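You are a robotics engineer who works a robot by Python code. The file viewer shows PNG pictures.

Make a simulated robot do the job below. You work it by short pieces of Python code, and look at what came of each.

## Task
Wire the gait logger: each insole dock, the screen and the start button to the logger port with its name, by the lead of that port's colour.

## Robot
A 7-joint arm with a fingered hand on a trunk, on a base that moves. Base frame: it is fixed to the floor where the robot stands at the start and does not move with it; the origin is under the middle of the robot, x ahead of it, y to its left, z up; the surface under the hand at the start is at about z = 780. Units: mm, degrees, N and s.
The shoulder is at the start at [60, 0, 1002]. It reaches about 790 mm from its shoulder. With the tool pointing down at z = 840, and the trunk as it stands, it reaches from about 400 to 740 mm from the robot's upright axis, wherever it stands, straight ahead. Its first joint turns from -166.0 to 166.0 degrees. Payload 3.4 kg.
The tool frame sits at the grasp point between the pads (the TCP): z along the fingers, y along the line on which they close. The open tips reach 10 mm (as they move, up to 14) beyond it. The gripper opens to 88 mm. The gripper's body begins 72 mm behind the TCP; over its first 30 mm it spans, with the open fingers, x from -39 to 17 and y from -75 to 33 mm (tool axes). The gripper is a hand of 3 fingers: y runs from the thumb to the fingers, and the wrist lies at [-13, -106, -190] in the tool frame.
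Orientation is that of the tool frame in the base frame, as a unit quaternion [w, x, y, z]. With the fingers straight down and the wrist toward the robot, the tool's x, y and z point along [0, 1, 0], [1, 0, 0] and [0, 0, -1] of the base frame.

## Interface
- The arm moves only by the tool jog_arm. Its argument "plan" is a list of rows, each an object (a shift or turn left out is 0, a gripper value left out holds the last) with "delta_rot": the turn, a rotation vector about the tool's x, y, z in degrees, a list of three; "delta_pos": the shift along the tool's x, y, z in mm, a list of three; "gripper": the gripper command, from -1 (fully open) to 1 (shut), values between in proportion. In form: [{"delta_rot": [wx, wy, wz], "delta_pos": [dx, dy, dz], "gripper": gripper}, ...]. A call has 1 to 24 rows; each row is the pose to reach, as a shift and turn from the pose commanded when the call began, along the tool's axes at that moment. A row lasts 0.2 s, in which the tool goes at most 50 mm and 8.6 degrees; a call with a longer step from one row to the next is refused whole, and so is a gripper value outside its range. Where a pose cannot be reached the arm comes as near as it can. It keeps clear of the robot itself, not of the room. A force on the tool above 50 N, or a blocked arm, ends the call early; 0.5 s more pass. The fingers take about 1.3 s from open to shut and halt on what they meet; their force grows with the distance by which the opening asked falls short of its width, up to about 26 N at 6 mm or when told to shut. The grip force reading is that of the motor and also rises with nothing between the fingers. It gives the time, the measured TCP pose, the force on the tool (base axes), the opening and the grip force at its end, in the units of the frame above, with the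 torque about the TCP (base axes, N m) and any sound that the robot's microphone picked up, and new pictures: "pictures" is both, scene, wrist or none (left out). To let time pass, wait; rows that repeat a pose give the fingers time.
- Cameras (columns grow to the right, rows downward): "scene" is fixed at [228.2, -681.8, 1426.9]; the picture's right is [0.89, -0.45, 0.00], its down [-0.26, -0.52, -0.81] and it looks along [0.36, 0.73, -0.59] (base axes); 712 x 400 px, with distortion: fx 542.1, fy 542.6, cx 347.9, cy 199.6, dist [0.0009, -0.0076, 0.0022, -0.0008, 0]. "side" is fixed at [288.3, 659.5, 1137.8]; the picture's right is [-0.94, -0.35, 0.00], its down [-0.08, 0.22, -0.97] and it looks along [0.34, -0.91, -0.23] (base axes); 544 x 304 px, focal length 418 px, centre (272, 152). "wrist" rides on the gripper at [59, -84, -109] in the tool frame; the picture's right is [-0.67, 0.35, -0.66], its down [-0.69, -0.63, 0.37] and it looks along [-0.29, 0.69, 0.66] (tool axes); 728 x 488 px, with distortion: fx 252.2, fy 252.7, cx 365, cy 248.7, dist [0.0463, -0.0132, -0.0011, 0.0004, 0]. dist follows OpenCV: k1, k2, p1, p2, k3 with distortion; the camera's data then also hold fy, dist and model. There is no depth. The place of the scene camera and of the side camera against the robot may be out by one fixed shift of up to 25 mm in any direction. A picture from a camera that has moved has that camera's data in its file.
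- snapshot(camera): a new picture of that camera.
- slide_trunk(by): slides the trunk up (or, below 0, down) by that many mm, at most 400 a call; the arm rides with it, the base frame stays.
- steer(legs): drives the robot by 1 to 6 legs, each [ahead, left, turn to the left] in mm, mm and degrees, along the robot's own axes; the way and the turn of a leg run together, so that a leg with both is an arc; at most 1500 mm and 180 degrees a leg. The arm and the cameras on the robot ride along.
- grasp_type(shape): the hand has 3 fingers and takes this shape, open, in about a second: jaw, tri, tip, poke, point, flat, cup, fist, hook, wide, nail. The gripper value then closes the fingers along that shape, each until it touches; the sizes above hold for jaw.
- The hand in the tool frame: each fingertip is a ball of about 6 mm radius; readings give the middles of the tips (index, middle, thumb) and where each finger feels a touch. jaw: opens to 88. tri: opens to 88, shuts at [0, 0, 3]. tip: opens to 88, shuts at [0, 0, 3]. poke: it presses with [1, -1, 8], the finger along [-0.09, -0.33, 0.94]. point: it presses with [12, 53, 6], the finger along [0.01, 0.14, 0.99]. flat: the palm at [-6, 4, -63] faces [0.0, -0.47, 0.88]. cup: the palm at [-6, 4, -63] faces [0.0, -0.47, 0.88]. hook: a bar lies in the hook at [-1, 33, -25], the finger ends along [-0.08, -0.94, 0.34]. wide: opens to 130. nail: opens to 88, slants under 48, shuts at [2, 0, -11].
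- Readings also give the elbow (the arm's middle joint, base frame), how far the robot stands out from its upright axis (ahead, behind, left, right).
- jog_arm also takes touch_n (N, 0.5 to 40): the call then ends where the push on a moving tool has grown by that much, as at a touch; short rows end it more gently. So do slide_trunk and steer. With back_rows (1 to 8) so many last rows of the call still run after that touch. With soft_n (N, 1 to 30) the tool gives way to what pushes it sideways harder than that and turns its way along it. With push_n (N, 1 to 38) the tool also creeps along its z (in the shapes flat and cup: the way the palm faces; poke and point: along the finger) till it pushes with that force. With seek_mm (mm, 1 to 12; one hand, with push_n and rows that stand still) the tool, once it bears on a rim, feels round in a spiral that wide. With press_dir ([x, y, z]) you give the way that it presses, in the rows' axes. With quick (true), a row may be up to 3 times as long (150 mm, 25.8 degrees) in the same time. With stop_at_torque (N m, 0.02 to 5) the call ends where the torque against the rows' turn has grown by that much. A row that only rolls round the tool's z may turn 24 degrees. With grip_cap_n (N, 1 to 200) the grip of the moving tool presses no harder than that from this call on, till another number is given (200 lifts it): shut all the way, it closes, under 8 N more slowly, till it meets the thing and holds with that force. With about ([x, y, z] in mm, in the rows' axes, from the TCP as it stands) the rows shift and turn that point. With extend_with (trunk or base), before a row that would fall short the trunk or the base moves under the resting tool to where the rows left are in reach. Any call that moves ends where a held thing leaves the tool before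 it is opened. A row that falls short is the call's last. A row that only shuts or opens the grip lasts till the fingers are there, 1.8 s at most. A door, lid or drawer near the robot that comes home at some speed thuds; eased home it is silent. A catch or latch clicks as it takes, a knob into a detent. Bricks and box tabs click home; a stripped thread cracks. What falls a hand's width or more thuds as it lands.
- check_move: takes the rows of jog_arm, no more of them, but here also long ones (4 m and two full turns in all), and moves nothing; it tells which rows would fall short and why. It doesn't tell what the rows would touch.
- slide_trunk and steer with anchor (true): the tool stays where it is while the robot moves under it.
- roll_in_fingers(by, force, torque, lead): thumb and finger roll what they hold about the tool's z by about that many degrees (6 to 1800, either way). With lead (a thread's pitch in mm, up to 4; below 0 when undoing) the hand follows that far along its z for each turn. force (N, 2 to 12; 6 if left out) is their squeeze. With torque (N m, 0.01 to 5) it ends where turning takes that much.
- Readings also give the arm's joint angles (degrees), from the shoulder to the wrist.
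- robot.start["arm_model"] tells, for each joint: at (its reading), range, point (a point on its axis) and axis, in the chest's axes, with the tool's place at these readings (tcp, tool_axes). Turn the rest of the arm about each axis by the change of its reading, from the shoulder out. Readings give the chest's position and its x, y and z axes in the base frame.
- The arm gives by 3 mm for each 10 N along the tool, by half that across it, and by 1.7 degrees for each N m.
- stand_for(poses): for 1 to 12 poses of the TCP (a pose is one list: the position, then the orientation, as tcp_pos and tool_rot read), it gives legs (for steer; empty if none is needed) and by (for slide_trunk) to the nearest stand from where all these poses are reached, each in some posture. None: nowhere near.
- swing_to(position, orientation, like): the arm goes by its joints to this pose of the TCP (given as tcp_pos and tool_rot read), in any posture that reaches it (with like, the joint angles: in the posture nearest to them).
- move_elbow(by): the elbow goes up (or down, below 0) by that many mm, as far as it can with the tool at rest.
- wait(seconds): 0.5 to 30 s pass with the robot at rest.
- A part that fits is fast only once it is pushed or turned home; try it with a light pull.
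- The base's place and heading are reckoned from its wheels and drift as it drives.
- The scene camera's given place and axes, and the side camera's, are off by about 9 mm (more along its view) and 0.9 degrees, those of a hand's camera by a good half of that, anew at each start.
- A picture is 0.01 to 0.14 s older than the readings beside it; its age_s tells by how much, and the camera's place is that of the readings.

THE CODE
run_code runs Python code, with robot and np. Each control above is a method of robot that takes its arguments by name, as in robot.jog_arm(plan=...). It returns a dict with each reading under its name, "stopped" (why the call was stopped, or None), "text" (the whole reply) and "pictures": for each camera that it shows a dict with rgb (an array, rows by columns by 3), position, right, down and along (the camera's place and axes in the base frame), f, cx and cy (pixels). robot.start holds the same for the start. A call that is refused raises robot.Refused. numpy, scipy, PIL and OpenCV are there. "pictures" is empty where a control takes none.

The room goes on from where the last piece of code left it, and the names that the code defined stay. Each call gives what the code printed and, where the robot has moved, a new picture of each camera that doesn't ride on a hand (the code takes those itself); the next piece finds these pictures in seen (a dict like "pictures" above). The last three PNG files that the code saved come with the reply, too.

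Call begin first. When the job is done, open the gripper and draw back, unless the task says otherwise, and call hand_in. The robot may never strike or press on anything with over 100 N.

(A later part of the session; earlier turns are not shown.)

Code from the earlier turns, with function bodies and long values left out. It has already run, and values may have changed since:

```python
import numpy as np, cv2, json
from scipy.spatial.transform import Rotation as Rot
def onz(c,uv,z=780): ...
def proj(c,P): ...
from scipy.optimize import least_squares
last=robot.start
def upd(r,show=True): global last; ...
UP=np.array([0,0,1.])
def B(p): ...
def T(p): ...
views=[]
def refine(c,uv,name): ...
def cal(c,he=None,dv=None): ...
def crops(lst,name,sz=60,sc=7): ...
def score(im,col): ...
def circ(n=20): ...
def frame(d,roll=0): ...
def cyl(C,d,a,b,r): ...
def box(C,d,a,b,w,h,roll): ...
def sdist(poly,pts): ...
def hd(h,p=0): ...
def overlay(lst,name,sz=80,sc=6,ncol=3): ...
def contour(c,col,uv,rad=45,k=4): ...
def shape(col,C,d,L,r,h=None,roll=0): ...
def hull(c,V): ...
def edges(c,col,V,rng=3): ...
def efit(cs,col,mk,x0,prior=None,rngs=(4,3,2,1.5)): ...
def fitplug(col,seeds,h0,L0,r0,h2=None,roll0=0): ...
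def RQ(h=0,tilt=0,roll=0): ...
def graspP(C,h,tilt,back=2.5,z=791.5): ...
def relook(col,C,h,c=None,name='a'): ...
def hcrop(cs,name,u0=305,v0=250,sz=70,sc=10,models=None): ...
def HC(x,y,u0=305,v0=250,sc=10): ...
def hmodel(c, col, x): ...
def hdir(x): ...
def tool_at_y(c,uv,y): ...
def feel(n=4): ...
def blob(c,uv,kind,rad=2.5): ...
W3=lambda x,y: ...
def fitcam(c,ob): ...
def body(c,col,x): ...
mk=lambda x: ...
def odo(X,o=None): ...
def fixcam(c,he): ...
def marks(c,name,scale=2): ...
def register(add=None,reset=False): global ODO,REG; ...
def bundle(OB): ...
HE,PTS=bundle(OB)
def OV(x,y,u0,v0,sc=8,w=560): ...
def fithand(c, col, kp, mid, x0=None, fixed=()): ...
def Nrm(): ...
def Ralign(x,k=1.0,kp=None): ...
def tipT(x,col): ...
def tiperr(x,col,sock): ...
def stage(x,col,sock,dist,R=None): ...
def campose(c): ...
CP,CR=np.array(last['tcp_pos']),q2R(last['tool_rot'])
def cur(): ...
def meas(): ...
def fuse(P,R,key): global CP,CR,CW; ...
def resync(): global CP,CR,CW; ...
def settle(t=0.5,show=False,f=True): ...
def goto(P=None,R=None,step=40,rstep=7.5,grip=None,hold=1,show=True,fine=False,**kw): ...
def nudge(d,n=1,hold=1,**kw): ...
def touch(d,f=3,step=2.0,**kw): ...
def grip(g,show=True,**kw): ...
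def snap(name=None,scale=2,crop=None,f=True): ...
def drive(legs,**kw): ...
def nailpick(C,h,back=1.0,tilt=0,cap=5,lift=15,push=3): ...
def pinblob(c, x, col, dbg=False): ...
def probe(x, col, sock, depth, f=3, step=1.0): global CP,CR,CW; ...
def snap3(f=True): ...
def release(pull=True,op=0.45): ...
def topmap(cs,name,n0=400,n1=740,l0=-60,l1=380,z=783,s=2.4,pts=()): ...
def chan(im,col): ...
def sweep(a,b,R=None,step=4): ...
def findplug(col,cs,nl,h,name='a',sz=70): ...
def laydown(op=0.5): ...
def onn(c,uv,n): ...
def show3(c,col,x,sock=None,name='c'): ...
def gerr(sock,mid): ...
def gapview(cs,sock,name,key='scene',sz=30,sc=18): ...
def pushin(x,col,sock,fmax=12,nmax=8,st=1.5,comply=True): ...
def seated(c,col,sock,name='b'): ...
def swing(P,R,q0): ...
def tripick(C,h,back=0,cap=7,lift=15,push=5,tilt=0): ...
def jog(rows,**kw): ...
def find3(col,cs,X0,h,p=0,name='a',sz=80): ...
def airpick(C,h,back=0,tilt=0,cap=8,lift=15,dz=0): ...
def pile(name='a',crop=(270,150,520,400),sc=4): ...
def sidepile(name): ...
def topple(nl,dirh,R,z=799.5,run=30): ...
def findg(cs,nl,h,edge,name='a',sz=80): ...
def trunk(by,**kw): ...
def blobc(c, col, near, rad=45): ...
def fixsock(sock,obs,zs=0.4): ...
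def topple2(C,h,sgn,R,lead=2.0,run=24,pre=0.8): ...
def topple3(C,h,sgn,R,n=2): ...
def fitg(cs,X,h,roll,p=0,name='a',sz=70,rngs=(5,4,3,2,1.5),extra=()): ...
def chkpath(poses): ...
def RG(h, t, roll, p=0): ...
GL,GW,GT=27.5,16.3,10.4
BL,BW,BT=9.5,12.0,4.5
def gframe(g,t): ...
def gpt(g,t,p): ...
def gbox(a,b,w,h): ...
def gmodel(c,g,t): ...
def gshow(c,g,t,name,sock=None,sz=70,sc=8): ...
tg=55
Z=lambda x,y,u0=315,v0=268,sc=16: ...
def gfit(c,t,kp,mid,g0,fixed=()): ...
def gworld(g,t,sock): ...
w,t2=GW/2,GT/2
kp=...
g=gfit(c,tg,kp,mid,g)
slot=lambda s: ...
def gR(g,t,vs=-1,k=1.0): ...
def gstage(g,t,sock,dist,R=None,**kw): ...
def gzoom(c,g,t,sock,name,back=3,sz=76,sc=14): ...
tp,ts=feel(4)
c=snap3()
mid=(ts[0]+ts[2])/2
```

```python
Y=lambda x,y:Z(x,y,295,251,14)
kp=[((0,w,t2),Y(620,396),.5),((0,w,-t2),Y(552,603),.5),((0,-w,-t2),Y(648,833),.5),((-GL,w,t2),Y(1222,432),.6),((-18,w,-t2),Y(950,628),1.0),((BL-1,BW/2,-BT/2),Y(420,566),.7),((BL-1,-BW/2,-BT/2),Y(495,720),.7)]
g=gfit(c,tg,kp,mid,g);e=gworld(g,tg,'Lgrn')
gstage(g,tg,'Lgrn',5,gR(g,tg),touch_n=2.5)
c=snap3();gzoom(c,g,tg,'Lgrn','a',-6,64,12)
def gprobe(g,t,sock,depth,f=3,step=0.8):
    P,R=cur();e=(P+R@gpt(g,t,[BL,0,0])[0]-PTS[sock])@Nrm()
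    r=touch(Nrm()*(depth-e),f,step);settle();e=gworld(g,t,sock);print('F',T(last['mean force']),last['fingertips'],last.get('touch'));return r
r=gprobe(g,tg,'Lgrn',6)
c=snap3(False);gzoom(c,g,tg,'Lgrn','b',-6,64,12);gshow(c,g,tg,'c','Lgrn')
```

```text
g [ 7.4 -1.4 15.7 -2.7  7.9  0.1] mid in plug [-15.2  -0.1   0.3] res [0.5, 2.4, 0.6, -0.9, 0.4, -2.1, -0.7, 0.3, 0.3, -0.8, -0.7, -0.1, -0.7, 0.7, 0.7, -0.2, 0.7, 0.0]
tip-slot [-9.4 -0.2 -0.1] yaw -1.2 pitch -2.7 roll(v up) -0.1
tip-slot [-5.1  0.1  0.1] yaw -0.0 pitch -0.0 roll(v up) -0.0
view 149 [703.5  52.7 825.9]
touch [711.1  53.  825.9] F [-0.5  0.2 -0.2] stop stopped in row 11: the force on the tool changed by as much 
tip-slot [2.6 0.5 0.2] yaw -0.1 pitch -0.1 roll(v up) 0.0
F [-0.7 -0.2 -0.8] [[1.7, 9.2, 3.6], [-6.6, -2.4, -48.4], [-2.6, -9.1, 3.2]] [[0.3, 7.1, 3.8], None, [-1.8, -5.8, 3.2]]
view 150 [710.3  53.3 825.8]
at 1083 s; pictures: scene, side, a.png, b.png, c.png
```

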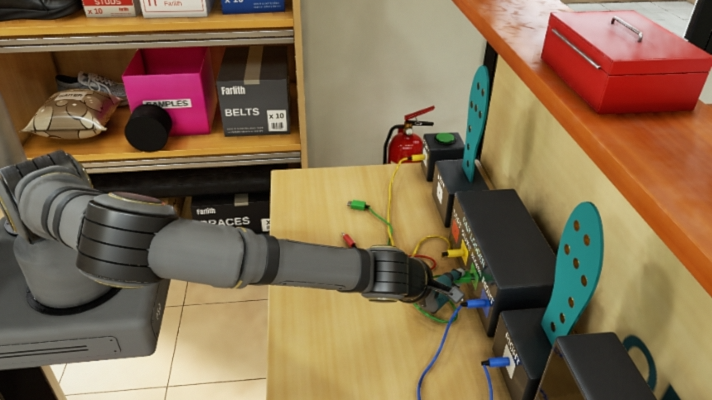

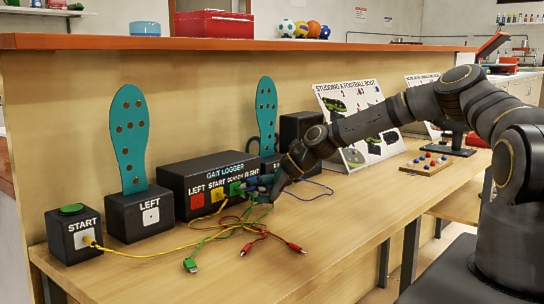

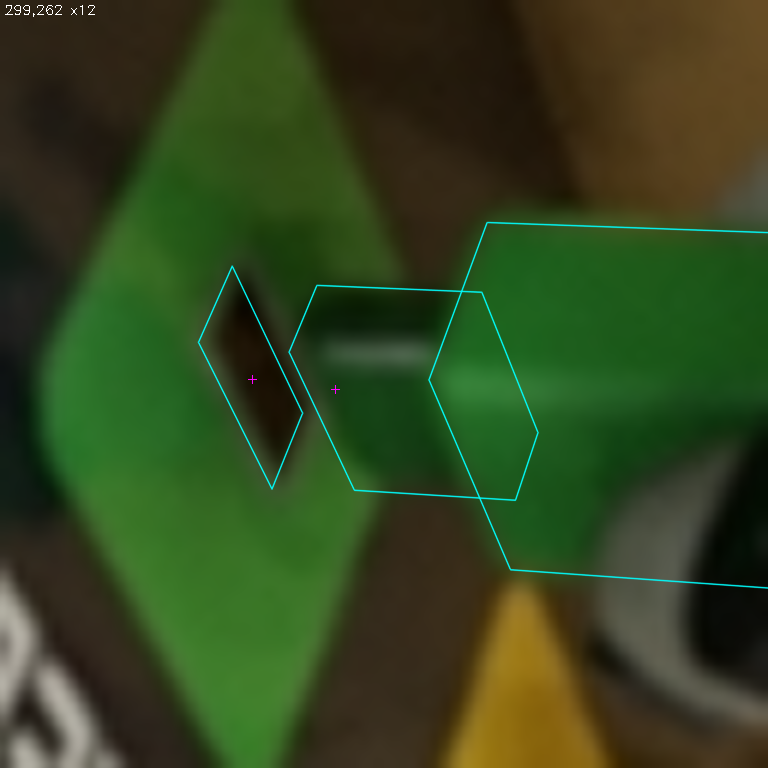

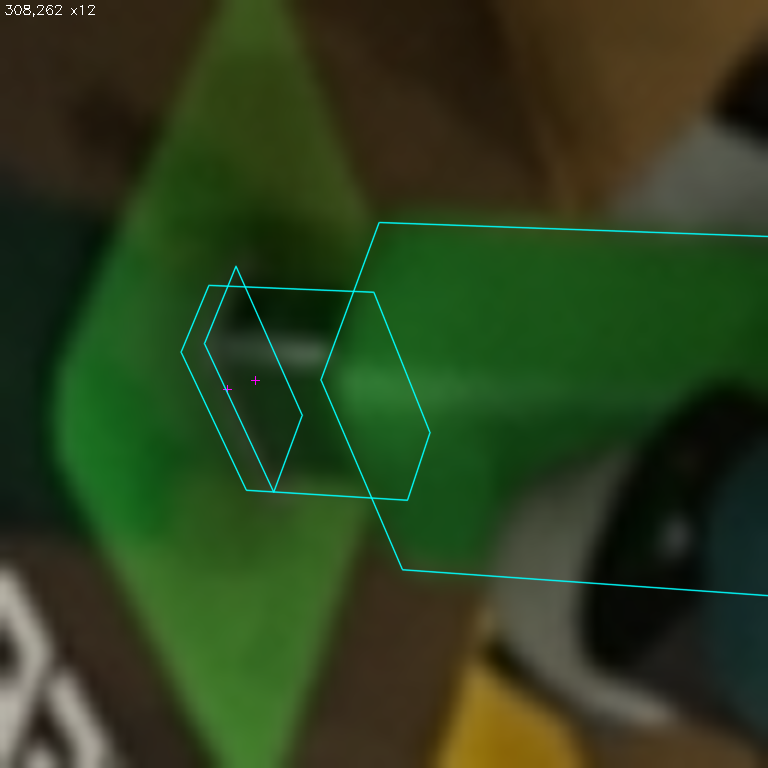

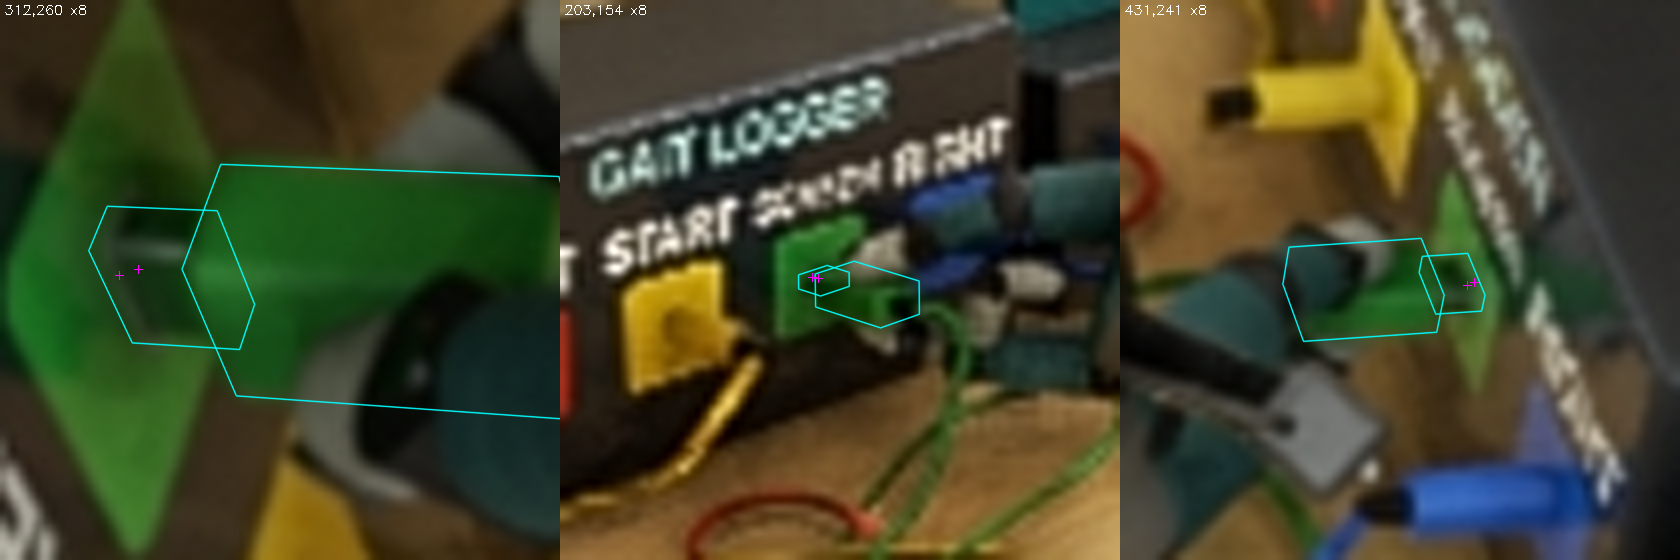

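```python
def gpush(g,t,sock,fmax=12,nmax=8,st=1.2):
    for k in range(nmax):
        F=T(last.get('mean force',[0,0,0]))
        lat=np.r_[0,np.clip(F[1:]*0.2,-.4,.4)*(abs(F[1:])>1.2)]
        r=nudge(T(Nrm()*st)+lat,1,2);tp=gpt(g,t,[BL,0,0])[0]
        e=T(meas()[0]+meas()[1]@tp-PTS[sock]);F=T(last['mean force'])
        print('depth',e,'cmd',round((CP+CR@tp-PTS[sock])@Nrm(),1),'F',F,last['fingertips'][0],last['fingertips'][2],last['gripper_width'],last['finger_force'])
        if 'heard' in r: return True
        if -F[0]>fmax or r['stopped']: break
    return False
ok=gpush(g,tg,'Lgrn',7,6);print(ok)
c=snap3(False);gzoom(c,g,tg,'Lgrn','b',-6,64,12);gshow(c,g,tg,'c','Lgrn')
```

```text
depth [2.7 0.4 0.5] cmd 3.8 F [-2.7  0.8 -1.2] [0.7, 9.4, 3.7] [-2.6, -9.1, 3.2] 0.7 18.7
depth [2.9 0.3 0.1] cmd 5.0 F [-2.4  0.2 -0.3] [0.7, 9.4, 3.7] [-2.6, -9.1, 3.2] 0.7 18.3
depth [3.1 0.2 0.5] cmd 6.2 F [-4.7  0.3 -1.5] [0.7, 9.4, 3.7] [-3.0, -7.8, 2.8] 0.7 18.2
depth [ 2.6  0.3 -0.6] cmd 7.4 F [-7.6  0.6 -0.7] [0.7, 9.4, 3.7] [-3.0, -7.8, 2.8] 0.7 18.1
False
view 151 [712.   53.1 825.3]
at 1086 s; pictures: scene, side, b.png, c.png
```

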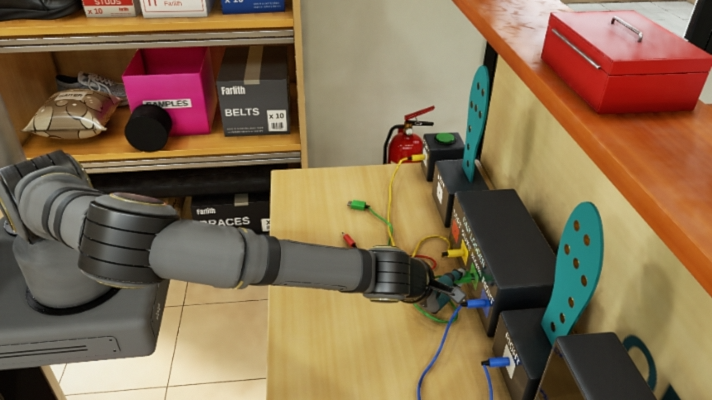

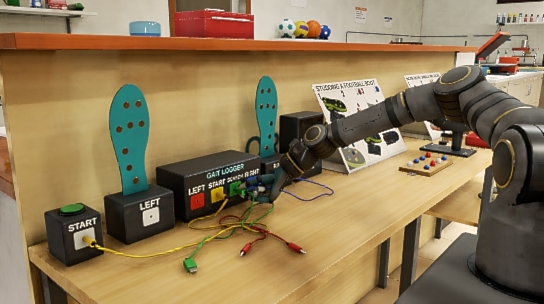

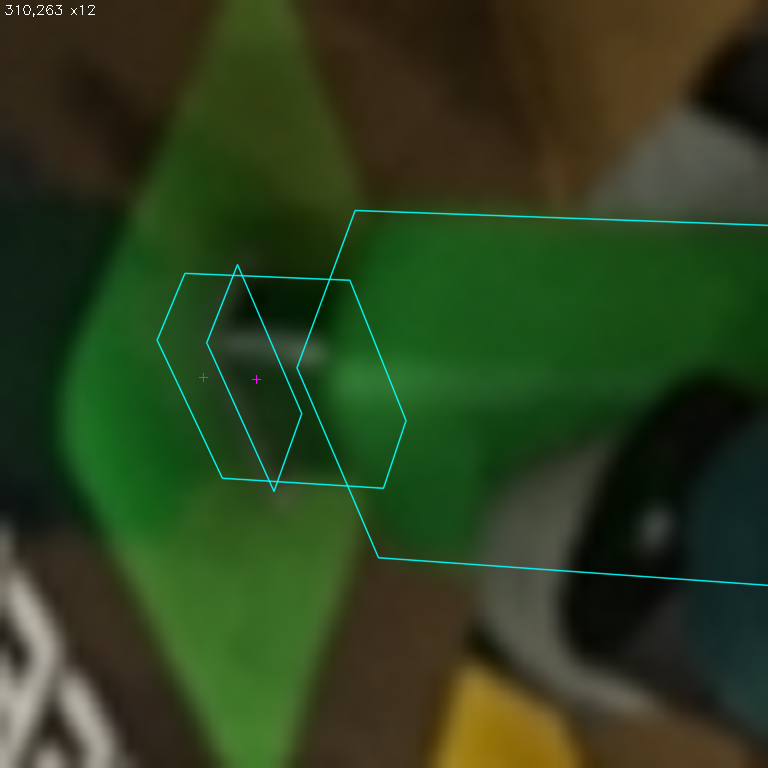

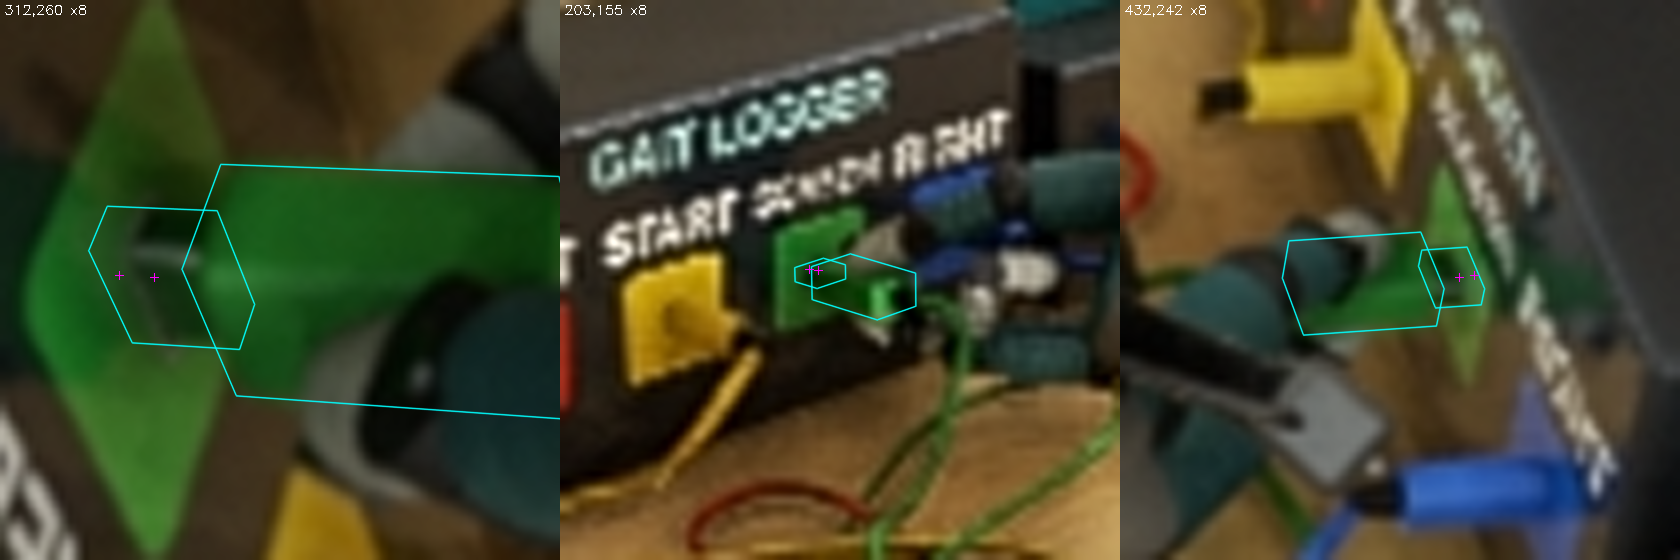

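```python
print(last['torque'],T(last['torque']))
nudge(T(-Nrm()*4),3,2);settle();print(T(last['mean force']));gworld(g,tg,'Lgrn')
c=snap3()
def bright(c,gam=0.55): d=dict(c);d['rgb']=(255*(c['rgb']/255.)**gam).astype(np.uint8);return d
overlay([(bright(cal(views[i])),[],PTS['Lgrn']-Nrm()*3) for i in (149,151,152)],'a',32,18)
overlay([(bright(views[i][k]),[],PTS['Lgrn']-Nrm()*5) for k in('side','scene') for i in (147,149,152)],'b',24,22)
```

```text
[0.03, -0.04, 0.01] [ 0. -0.  0.]
[-0.2  1.1  0.2]
tip-slot [2.8 0.5 0.3] yaw -0.1 pitch -0.1 roll(v up) 0.0
view 152 [711.   53.3 825.8]
at 1088 s; pictures: scene, side, a.png, b.png
```

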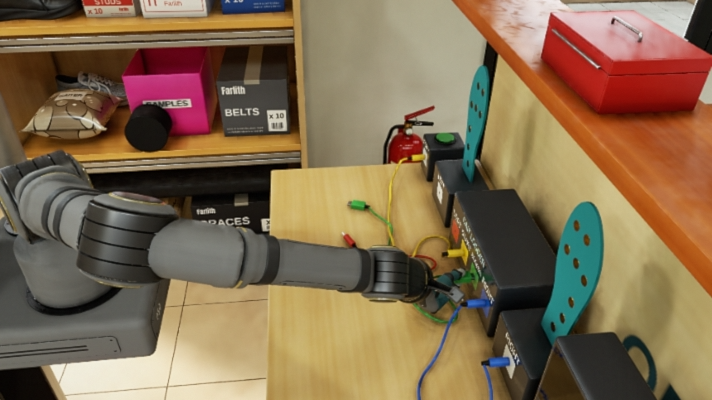

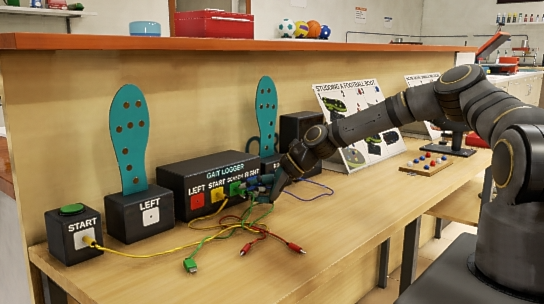

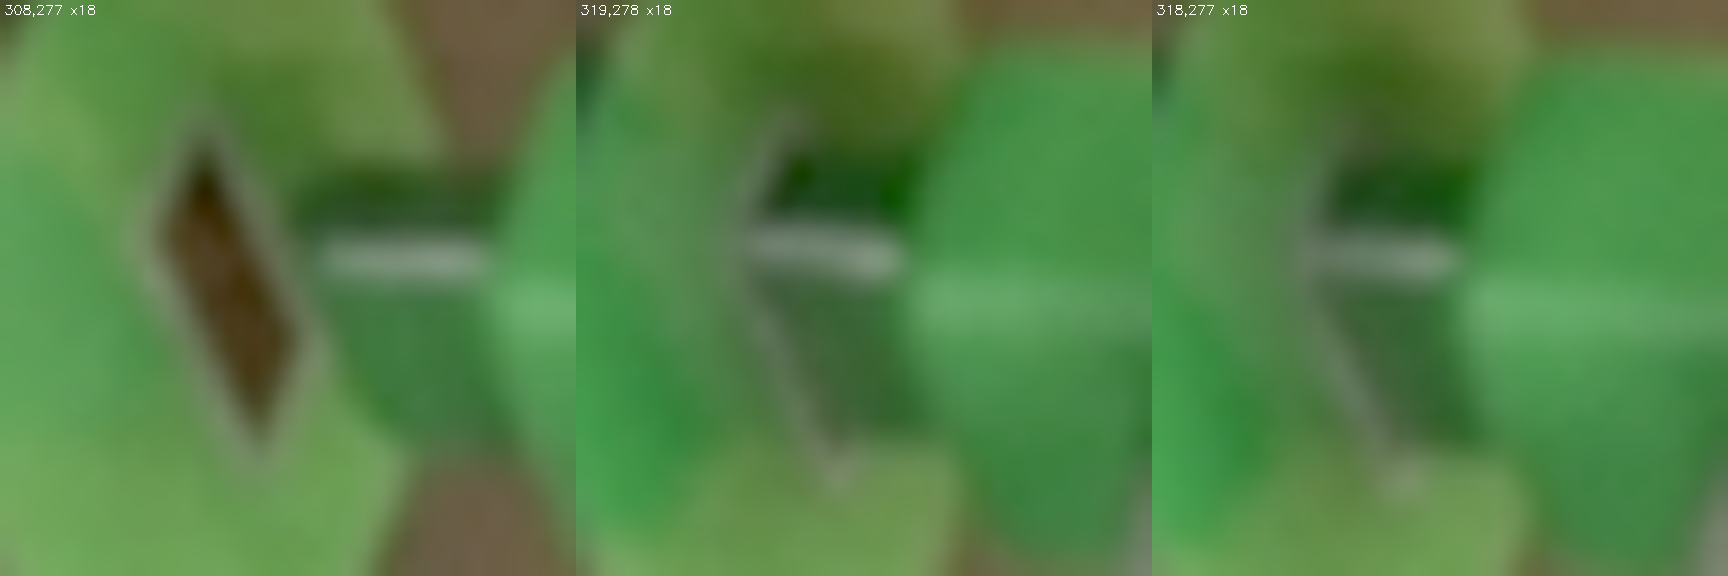

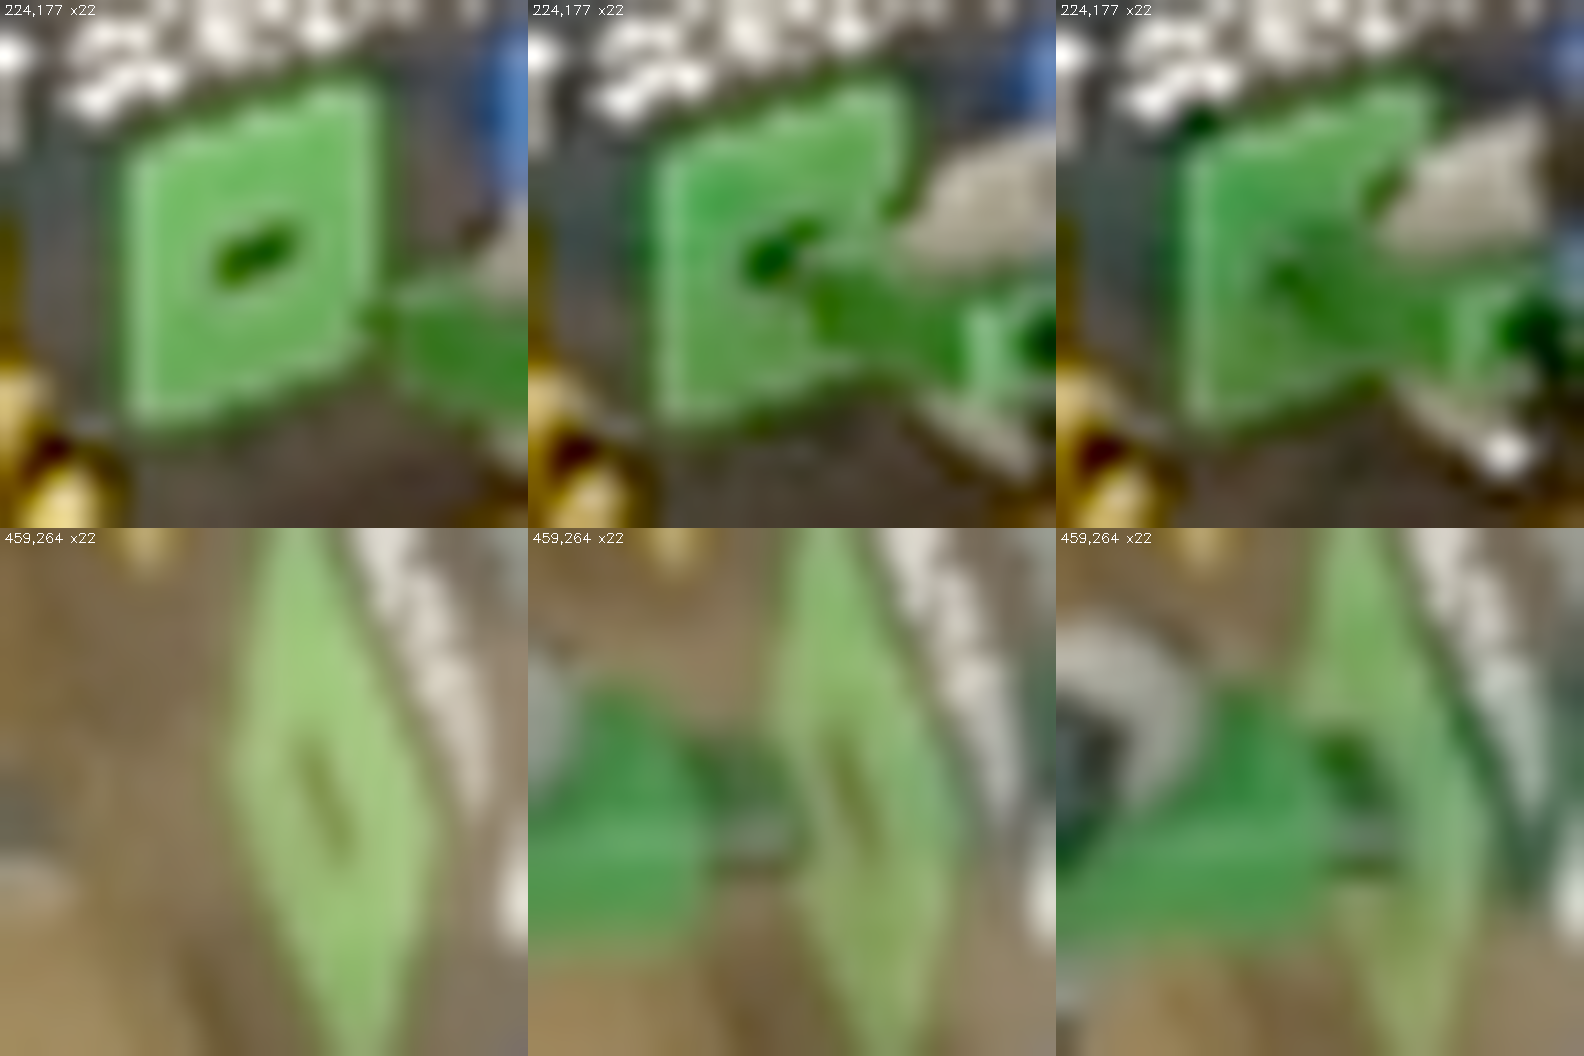

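```python
grip(1,grip_cap_n=24)
ok=gpush(g,tg,'Lgrn',9,6,1.3);ca=snap3(False)
if not ok: ok=gpush(g,tg,'Lgrn',13,4,1.2)
print(ok)
c=snap3(False)
overlay([(bright(cal(v)),[],PTS['Lgrn']-Nrm()*12) for v in (views[152],ca,c)],'a',70,8)
```

```text
grip 0.3 24.2 None
depth [2.3 0.5 0.7] cmd 3.7 F [-2.   0.4 -0.1] [1.1, 8.6, 4.4] [-2.7, -7.7, 3.1] 0.4 24.5
depth [ 3.5  1.5 -0.3] cmd 5.0 F [-4.   1.1  0.1] [1.1, 8.6, 4.4] [-2.7, -7.7, 3.1] 0.4 24.2
depth [ 3.9  1.5 -0.4] cmd 6.3 F [-6.6  0.4  0.6] [1.1, 8.6, 4.4] [-2.7, -7.7, 3.1] 0.4 24.1
depth [ 3.8  0.6 -0.5] cmd 7.6 F [-8.4 -0.3 -0.1] [0.1, 9.0, 3.5] [-3.9, -9.2, 3.2] 0.4 24.2
depth [ 4.   0.1 -2.2] cmd 8.9 F [-11.   -0.2  -0.5] [0.1, 9.0, 3.5] [-3.9, -9.2, 3.2] 0.4 23.6
view 153 [712.9  53.4 824.1]
depth [ 4.2  0.5 -2. ] cmd 10.1 F [-11.8  -0.4   0.3] [0.1, 9.4, 3.7] [-4.3, -6.9, 2.1] 0.4 24.3
depth [ 4.2  1.5 -0.7] cmd 11.3 F [-13.3  -0.3  -0.5] [0.1, 9.4, 3.7] [-4.3, -6.9, 2.1] 0.4 24.1
False
view 154 [713.6  53.7 825.3]
at 1095 s; pictures: scene, side, a.png
```

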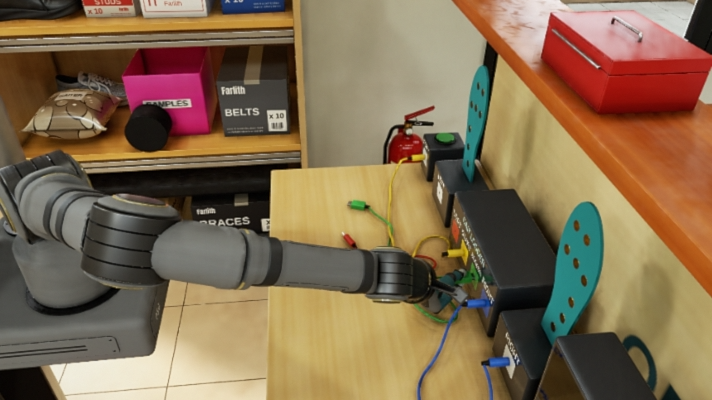

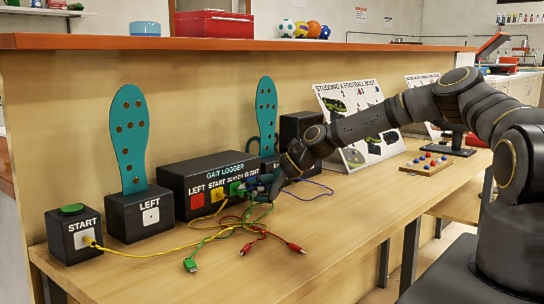

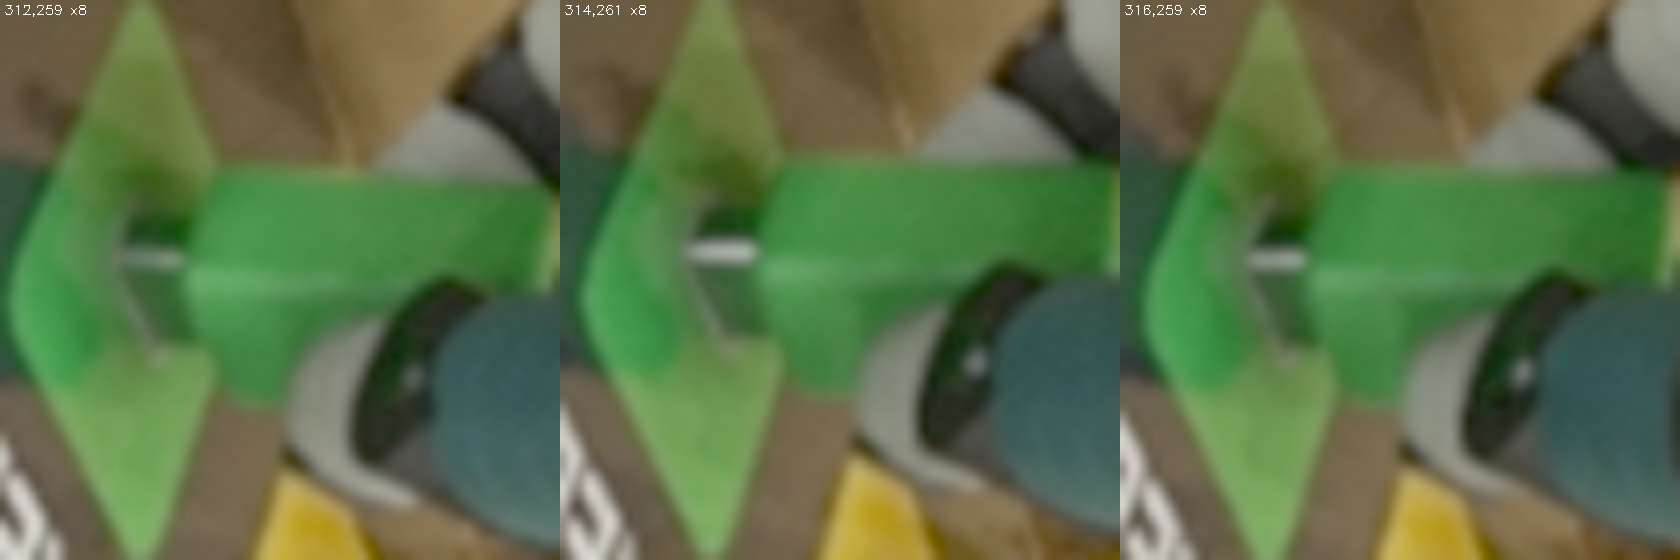

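```python
def rock(axis,deg,pt):
    ax=CR.T@B(axis);rows=[{'delta_rot':(ax*deg*k).tolist()} for k in (0.5,1,1,0.5,0,-0.5,-1,-1,-0.5,0,0,0)]
    P0,R0=cur()
    for r_ in rows:
        Rr=Rot.from_rotvec(np.radians(r_['delta_rot'])).as_matrix();r_['delta_pos']=(pt-Rr@pt).tolist()
    r=jog(rows);print('rock',axis,'F',T(last['mean force']),r.get('heard'),r['stopped'],T(meas()[0]))
    return r
pt=gpt(g,tg,[BL-3,0,0])[0];vs=[]
for ax in ([1,0,0],[0,1,0],[0,0,1]):
    r=rock(ax,3.5,pt);vs.append(snap3(False))
    if 'heard' in r: break
overlay([(bright(cal(v)),[],PTS['Lgrn']-Nrm()*12) for v in vs],'a',70,8)
```

```text
rock [1, 0, 0] F [-9.3  1.2  0.4] None None [717.4  54.5 825.9]
view 155 [717.2  54.5 826.1]
SOUND heard snap
rock [0, 1, 0] F [-6.8  0.8  0. ] snap None [716.9  53.3 826. ]
view 156 [716.5  54.4 825.9]
at 1101 s; pictures: scene, side, a.png
```

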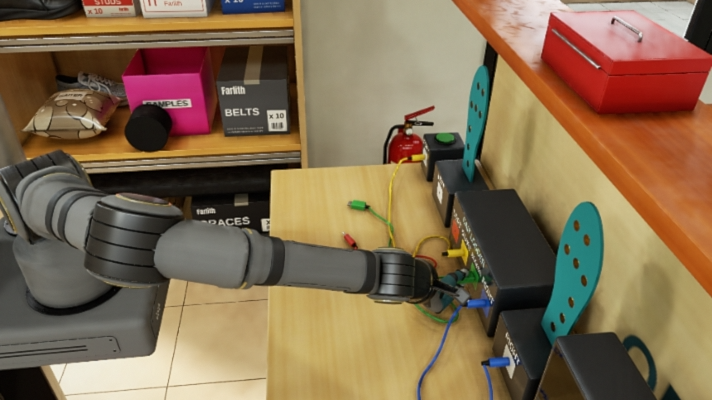

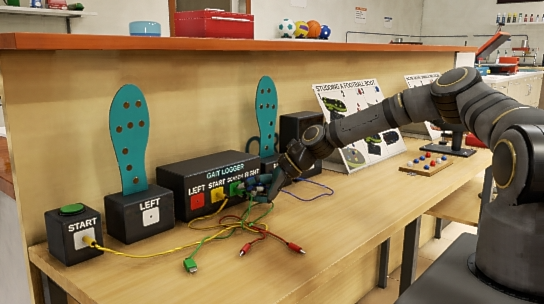

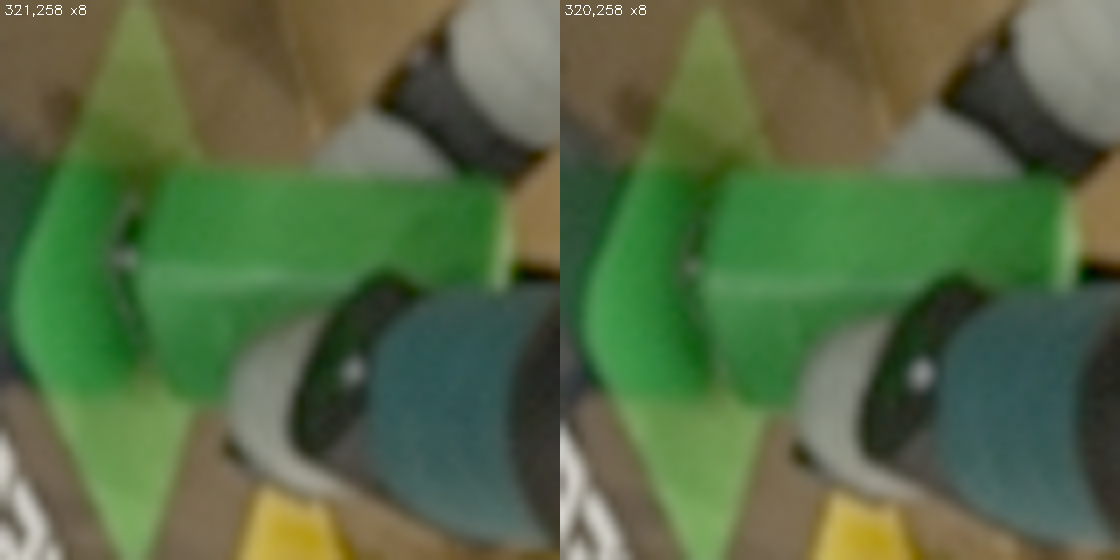

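```python
vs=[views[156]]
ok=gpush(g,tg,'Lgrn',13,5,1.2);vs.append(snap3(False))
pt=gpt(g,tg,[0,0,0])[0];rock([1,0,0],2.5,pt);rock([0,1,0],2,pt);vs.append(snap3(False))
overlay([(bright(cal(v)),[],PTS['Lgrn']-Nrm()*12) for v in vs],'a',70,8)
overlay([(bright(v['scene']),[],PTS['Lgrn']-Nrm()*8) for v in vs],'b',28,20)
```

```text
depth [8.6 1.1 0.1] cmd 12.5 F [-9.   0.6  1. ] [1.5, 10.2, 3.4] [-2.3, -7.4, 2.8] 0.5 24.0
depth [ 9.3  2.2 -1.3] cmd 13.7 F [-11.3   0.2   0.5] [1.5, 10.2, 3.4] [-3.2, -6.1, 3.2] 0.6 24.3
depth [ 9.7  1.2 -1.5] cmd 14.9 F [-13.6   0.1   1.2] [1.5, 10.2, 3.4] [-3.7, -7.2, 2.1] 0.6 24.0
view 157 [718.4  53.5 824.3]
rock [1, 0, 0] F [-12.4  -0.8   0.5] None None [717.6  53.4 825.3]
rock [0, 1, 0] F [-12.6  -0.1  -0.3] None None [717.8  53.4 824.9]
view 158 [718.5  53.  825.2]
at 1110 s; pictures: scene, side, a.png, b.png
```

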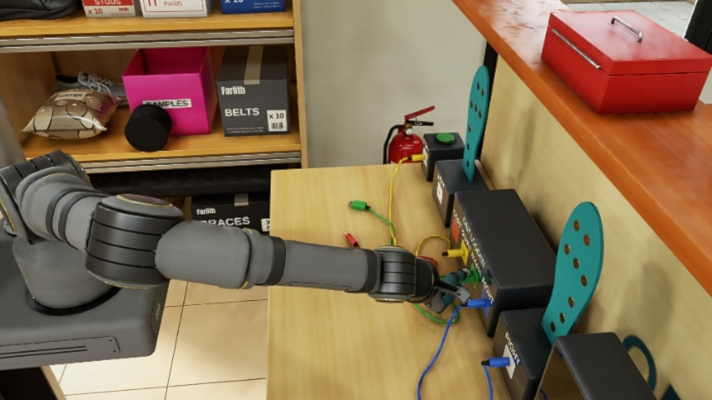

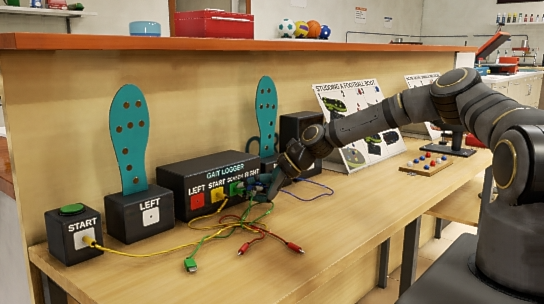

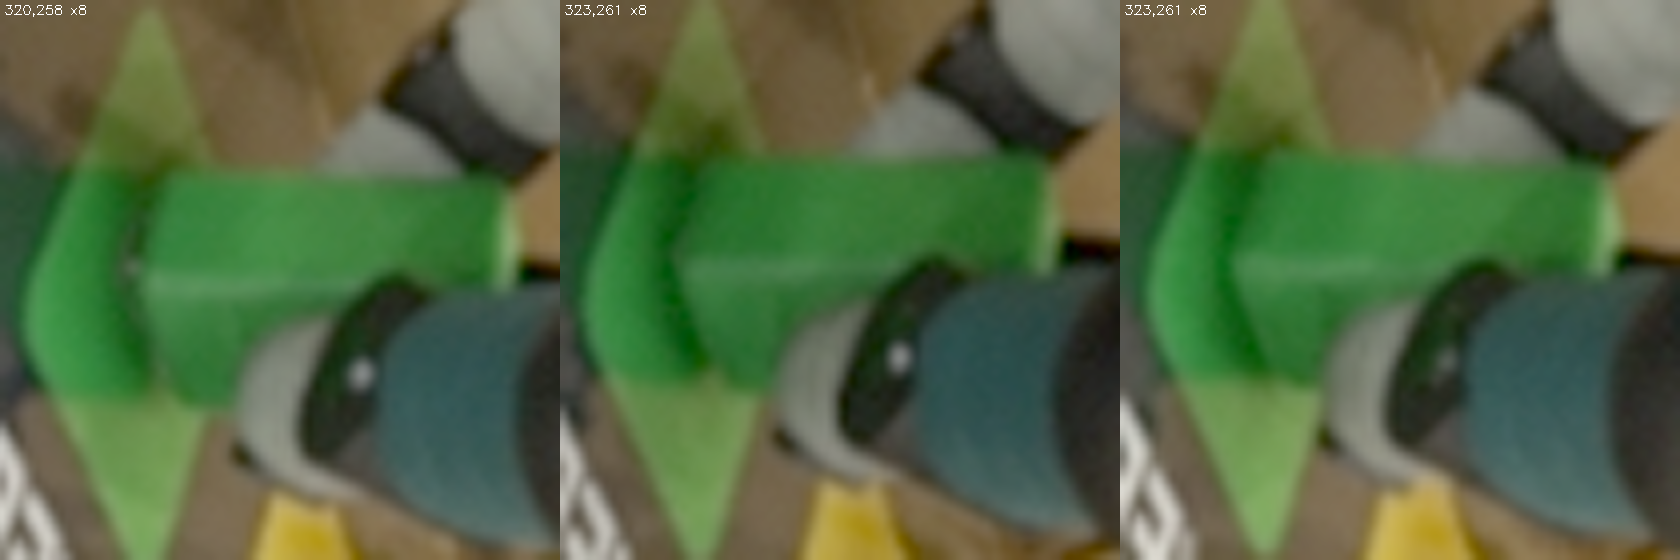

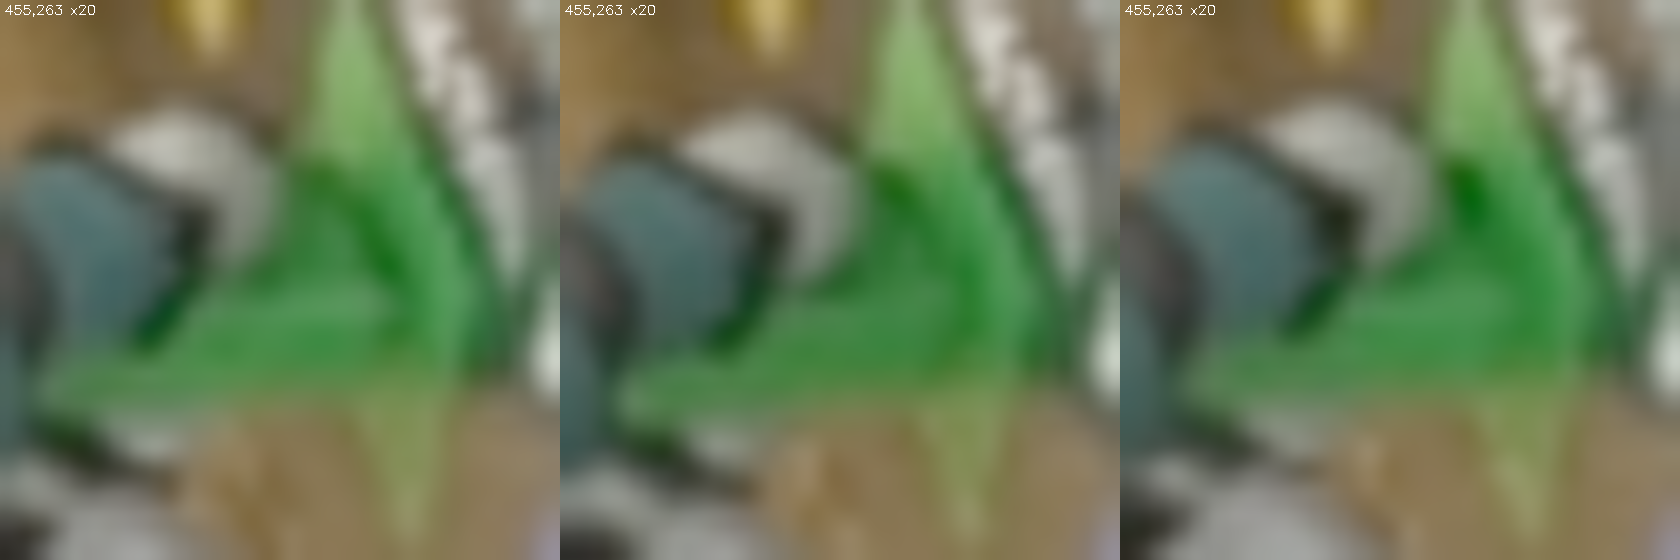

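```python
def easeoff(pull=2.0):
    for k in range(14):
        F=T(last['mean force'])
        if F[0]>pull: break
        nudge(T(-Nrm()*(2.5 if F[0]<-7 else 1.1)),1,2);print('ease F',T(last['mean force']),T(meas()[0]))
    nudge(T(Nrm()*1.3),1,1)
easeoff(1.8)
grip(0.55);settle();print(last.get('touch'),T(last['mean force']))
Rz=cur()[1][:,2].copy();Rz[2]=0;Rz/=np.linalg.norm(Rz)
nudge(T(-Rz*20)+[0,-4,0],5,1,touch_n=2.5);c1=snap3()
nudge(T(-Rz*25)+[0,-6,4],5,1,touch_n=2.5);nudge([-10,-5,45],4,1,touch_n=2.5);c=snap3()
def gseat(cs,sock,name):
    V=box(PTS[sock],Nrm(),-GL,0,GW,GT,0)
    overlay([(bright(cc),[V],PTS[sock]-Nrm()*12) for cc in cs],name,70,8)
gseat([cal(c1),c['side'],c['scene']],'Lgrn','a');pile('b',(250,150,520,400),4)
```

```text
ease F [-8.7  0.5 -0.8] [717.3  53.3 824.9]
ease F [-4.8  0.5 -1.8] [717.4  53.2 826.2]
ease F [-3.2 -0.  -1.3] [717.2  53.4 826.2]
ease F [ 1.   0.1 -1.8] [716.8  53.4 826.3]
ease F [ 3.5  0.5 -1.6] [716.4  52.9 826.4]
grip 20.7 0.1 None
None [ 0.1 -0.2  0.2]
view 159 [700.1  37.8 825.9]
view 160 [669.   13.3 875.3]
at 1122 s; pictures: scene, side, a.png, b.png
```

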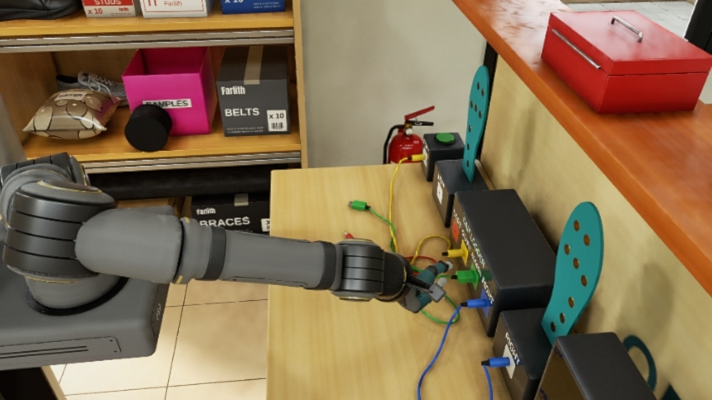

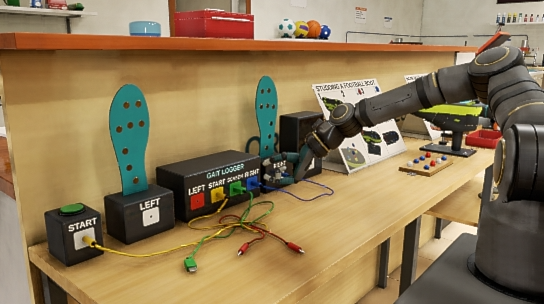

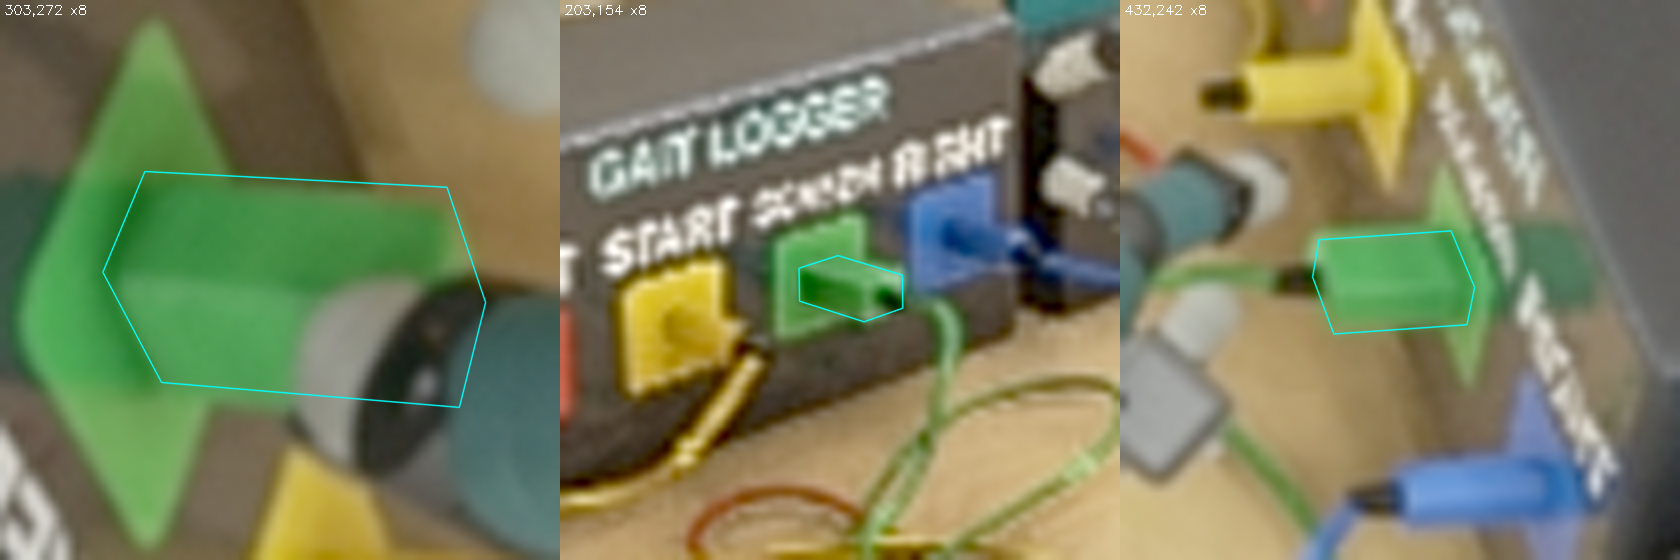

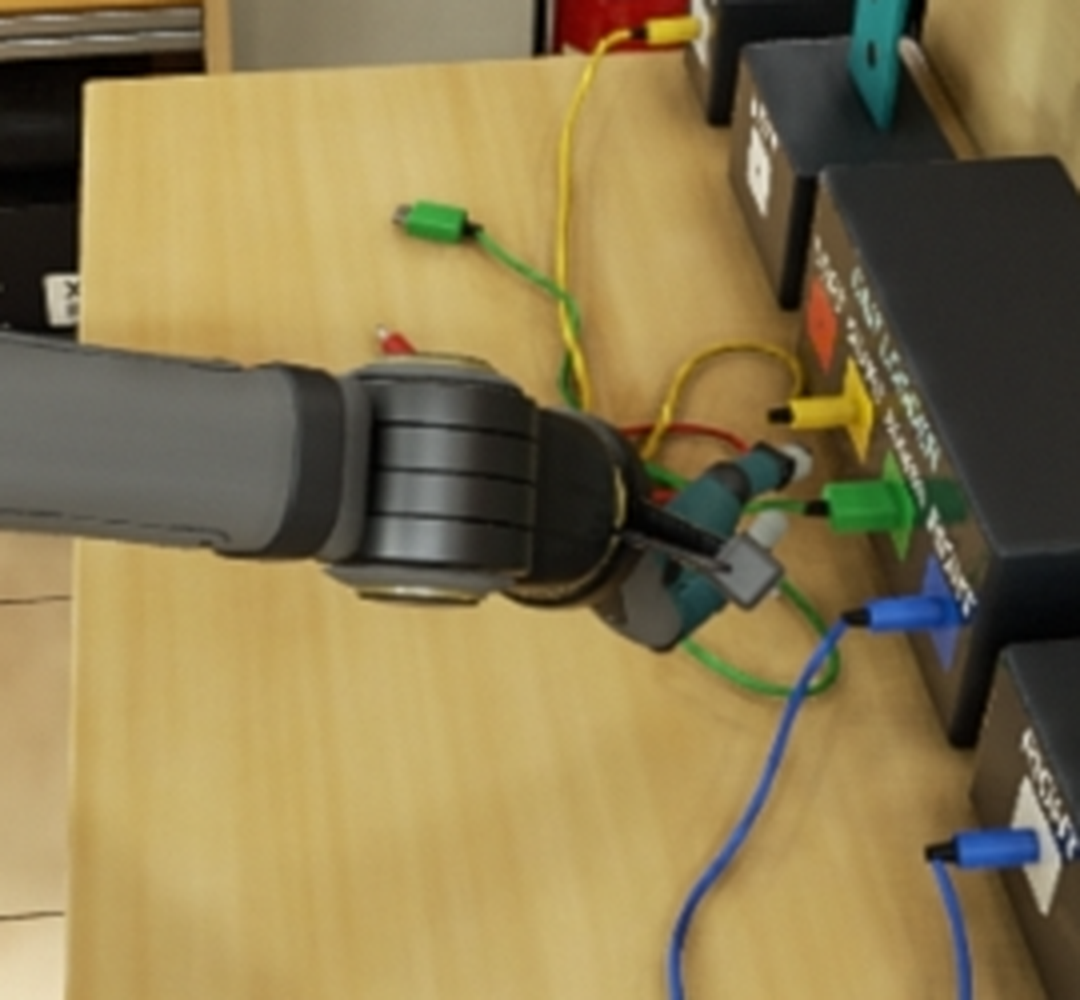

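```python
goto(B([600,60,920]),RG(10,45,70),step=25)
goto(B([570,120,920]),RG(30,10,25),step=25)
upd(robot.grasp_type(shape='nail'),False);settle()
goto(B([540,150,900]),RQ(55,-5,15),step=25,grip=0.52);c1=snap('a',2)
goto(B([560,190,900]),RQ(60,-5,30),step=25);c2=snap()
topmap([cal(c1),cal(c2)],'c',430,745,-20,380,783,2.1)
```

```text
at [600.3  60.1 920.1] err 0.4 F [0.1 0.3 0.4] w 20.7 q [79.9, 49.2, 74.7, 109.8, -22.6, 31.2, 113.0]
at [570.1 119.5 920.1] err 0.5 F [ 0.4 -0.4  0.2] w 20.7 q [49.5, 35.0, 67.3, 98.9, -47.9, 61.7, 97.9]
at [540.4 149.8 900.2] err 0.4 F [ 0.1  0.5 -0.1] w 21.5 q [40.6, 34.3, 67.1, 104.1, -59.4, 65.2, 81.7]
view 161 [540.7 149.7 900.1]
at [559.8 189.1 899.8] err 0.9 F [-0.  -0.1 -0.4] w 21.5 q [30.9, 48.8, 66.0, 84.6, -53.6, 77.2, 68.5]
view 162 [559.8 189.1 899.5]
at 1134 s; pictures: scene, side, a.png, c.png
```

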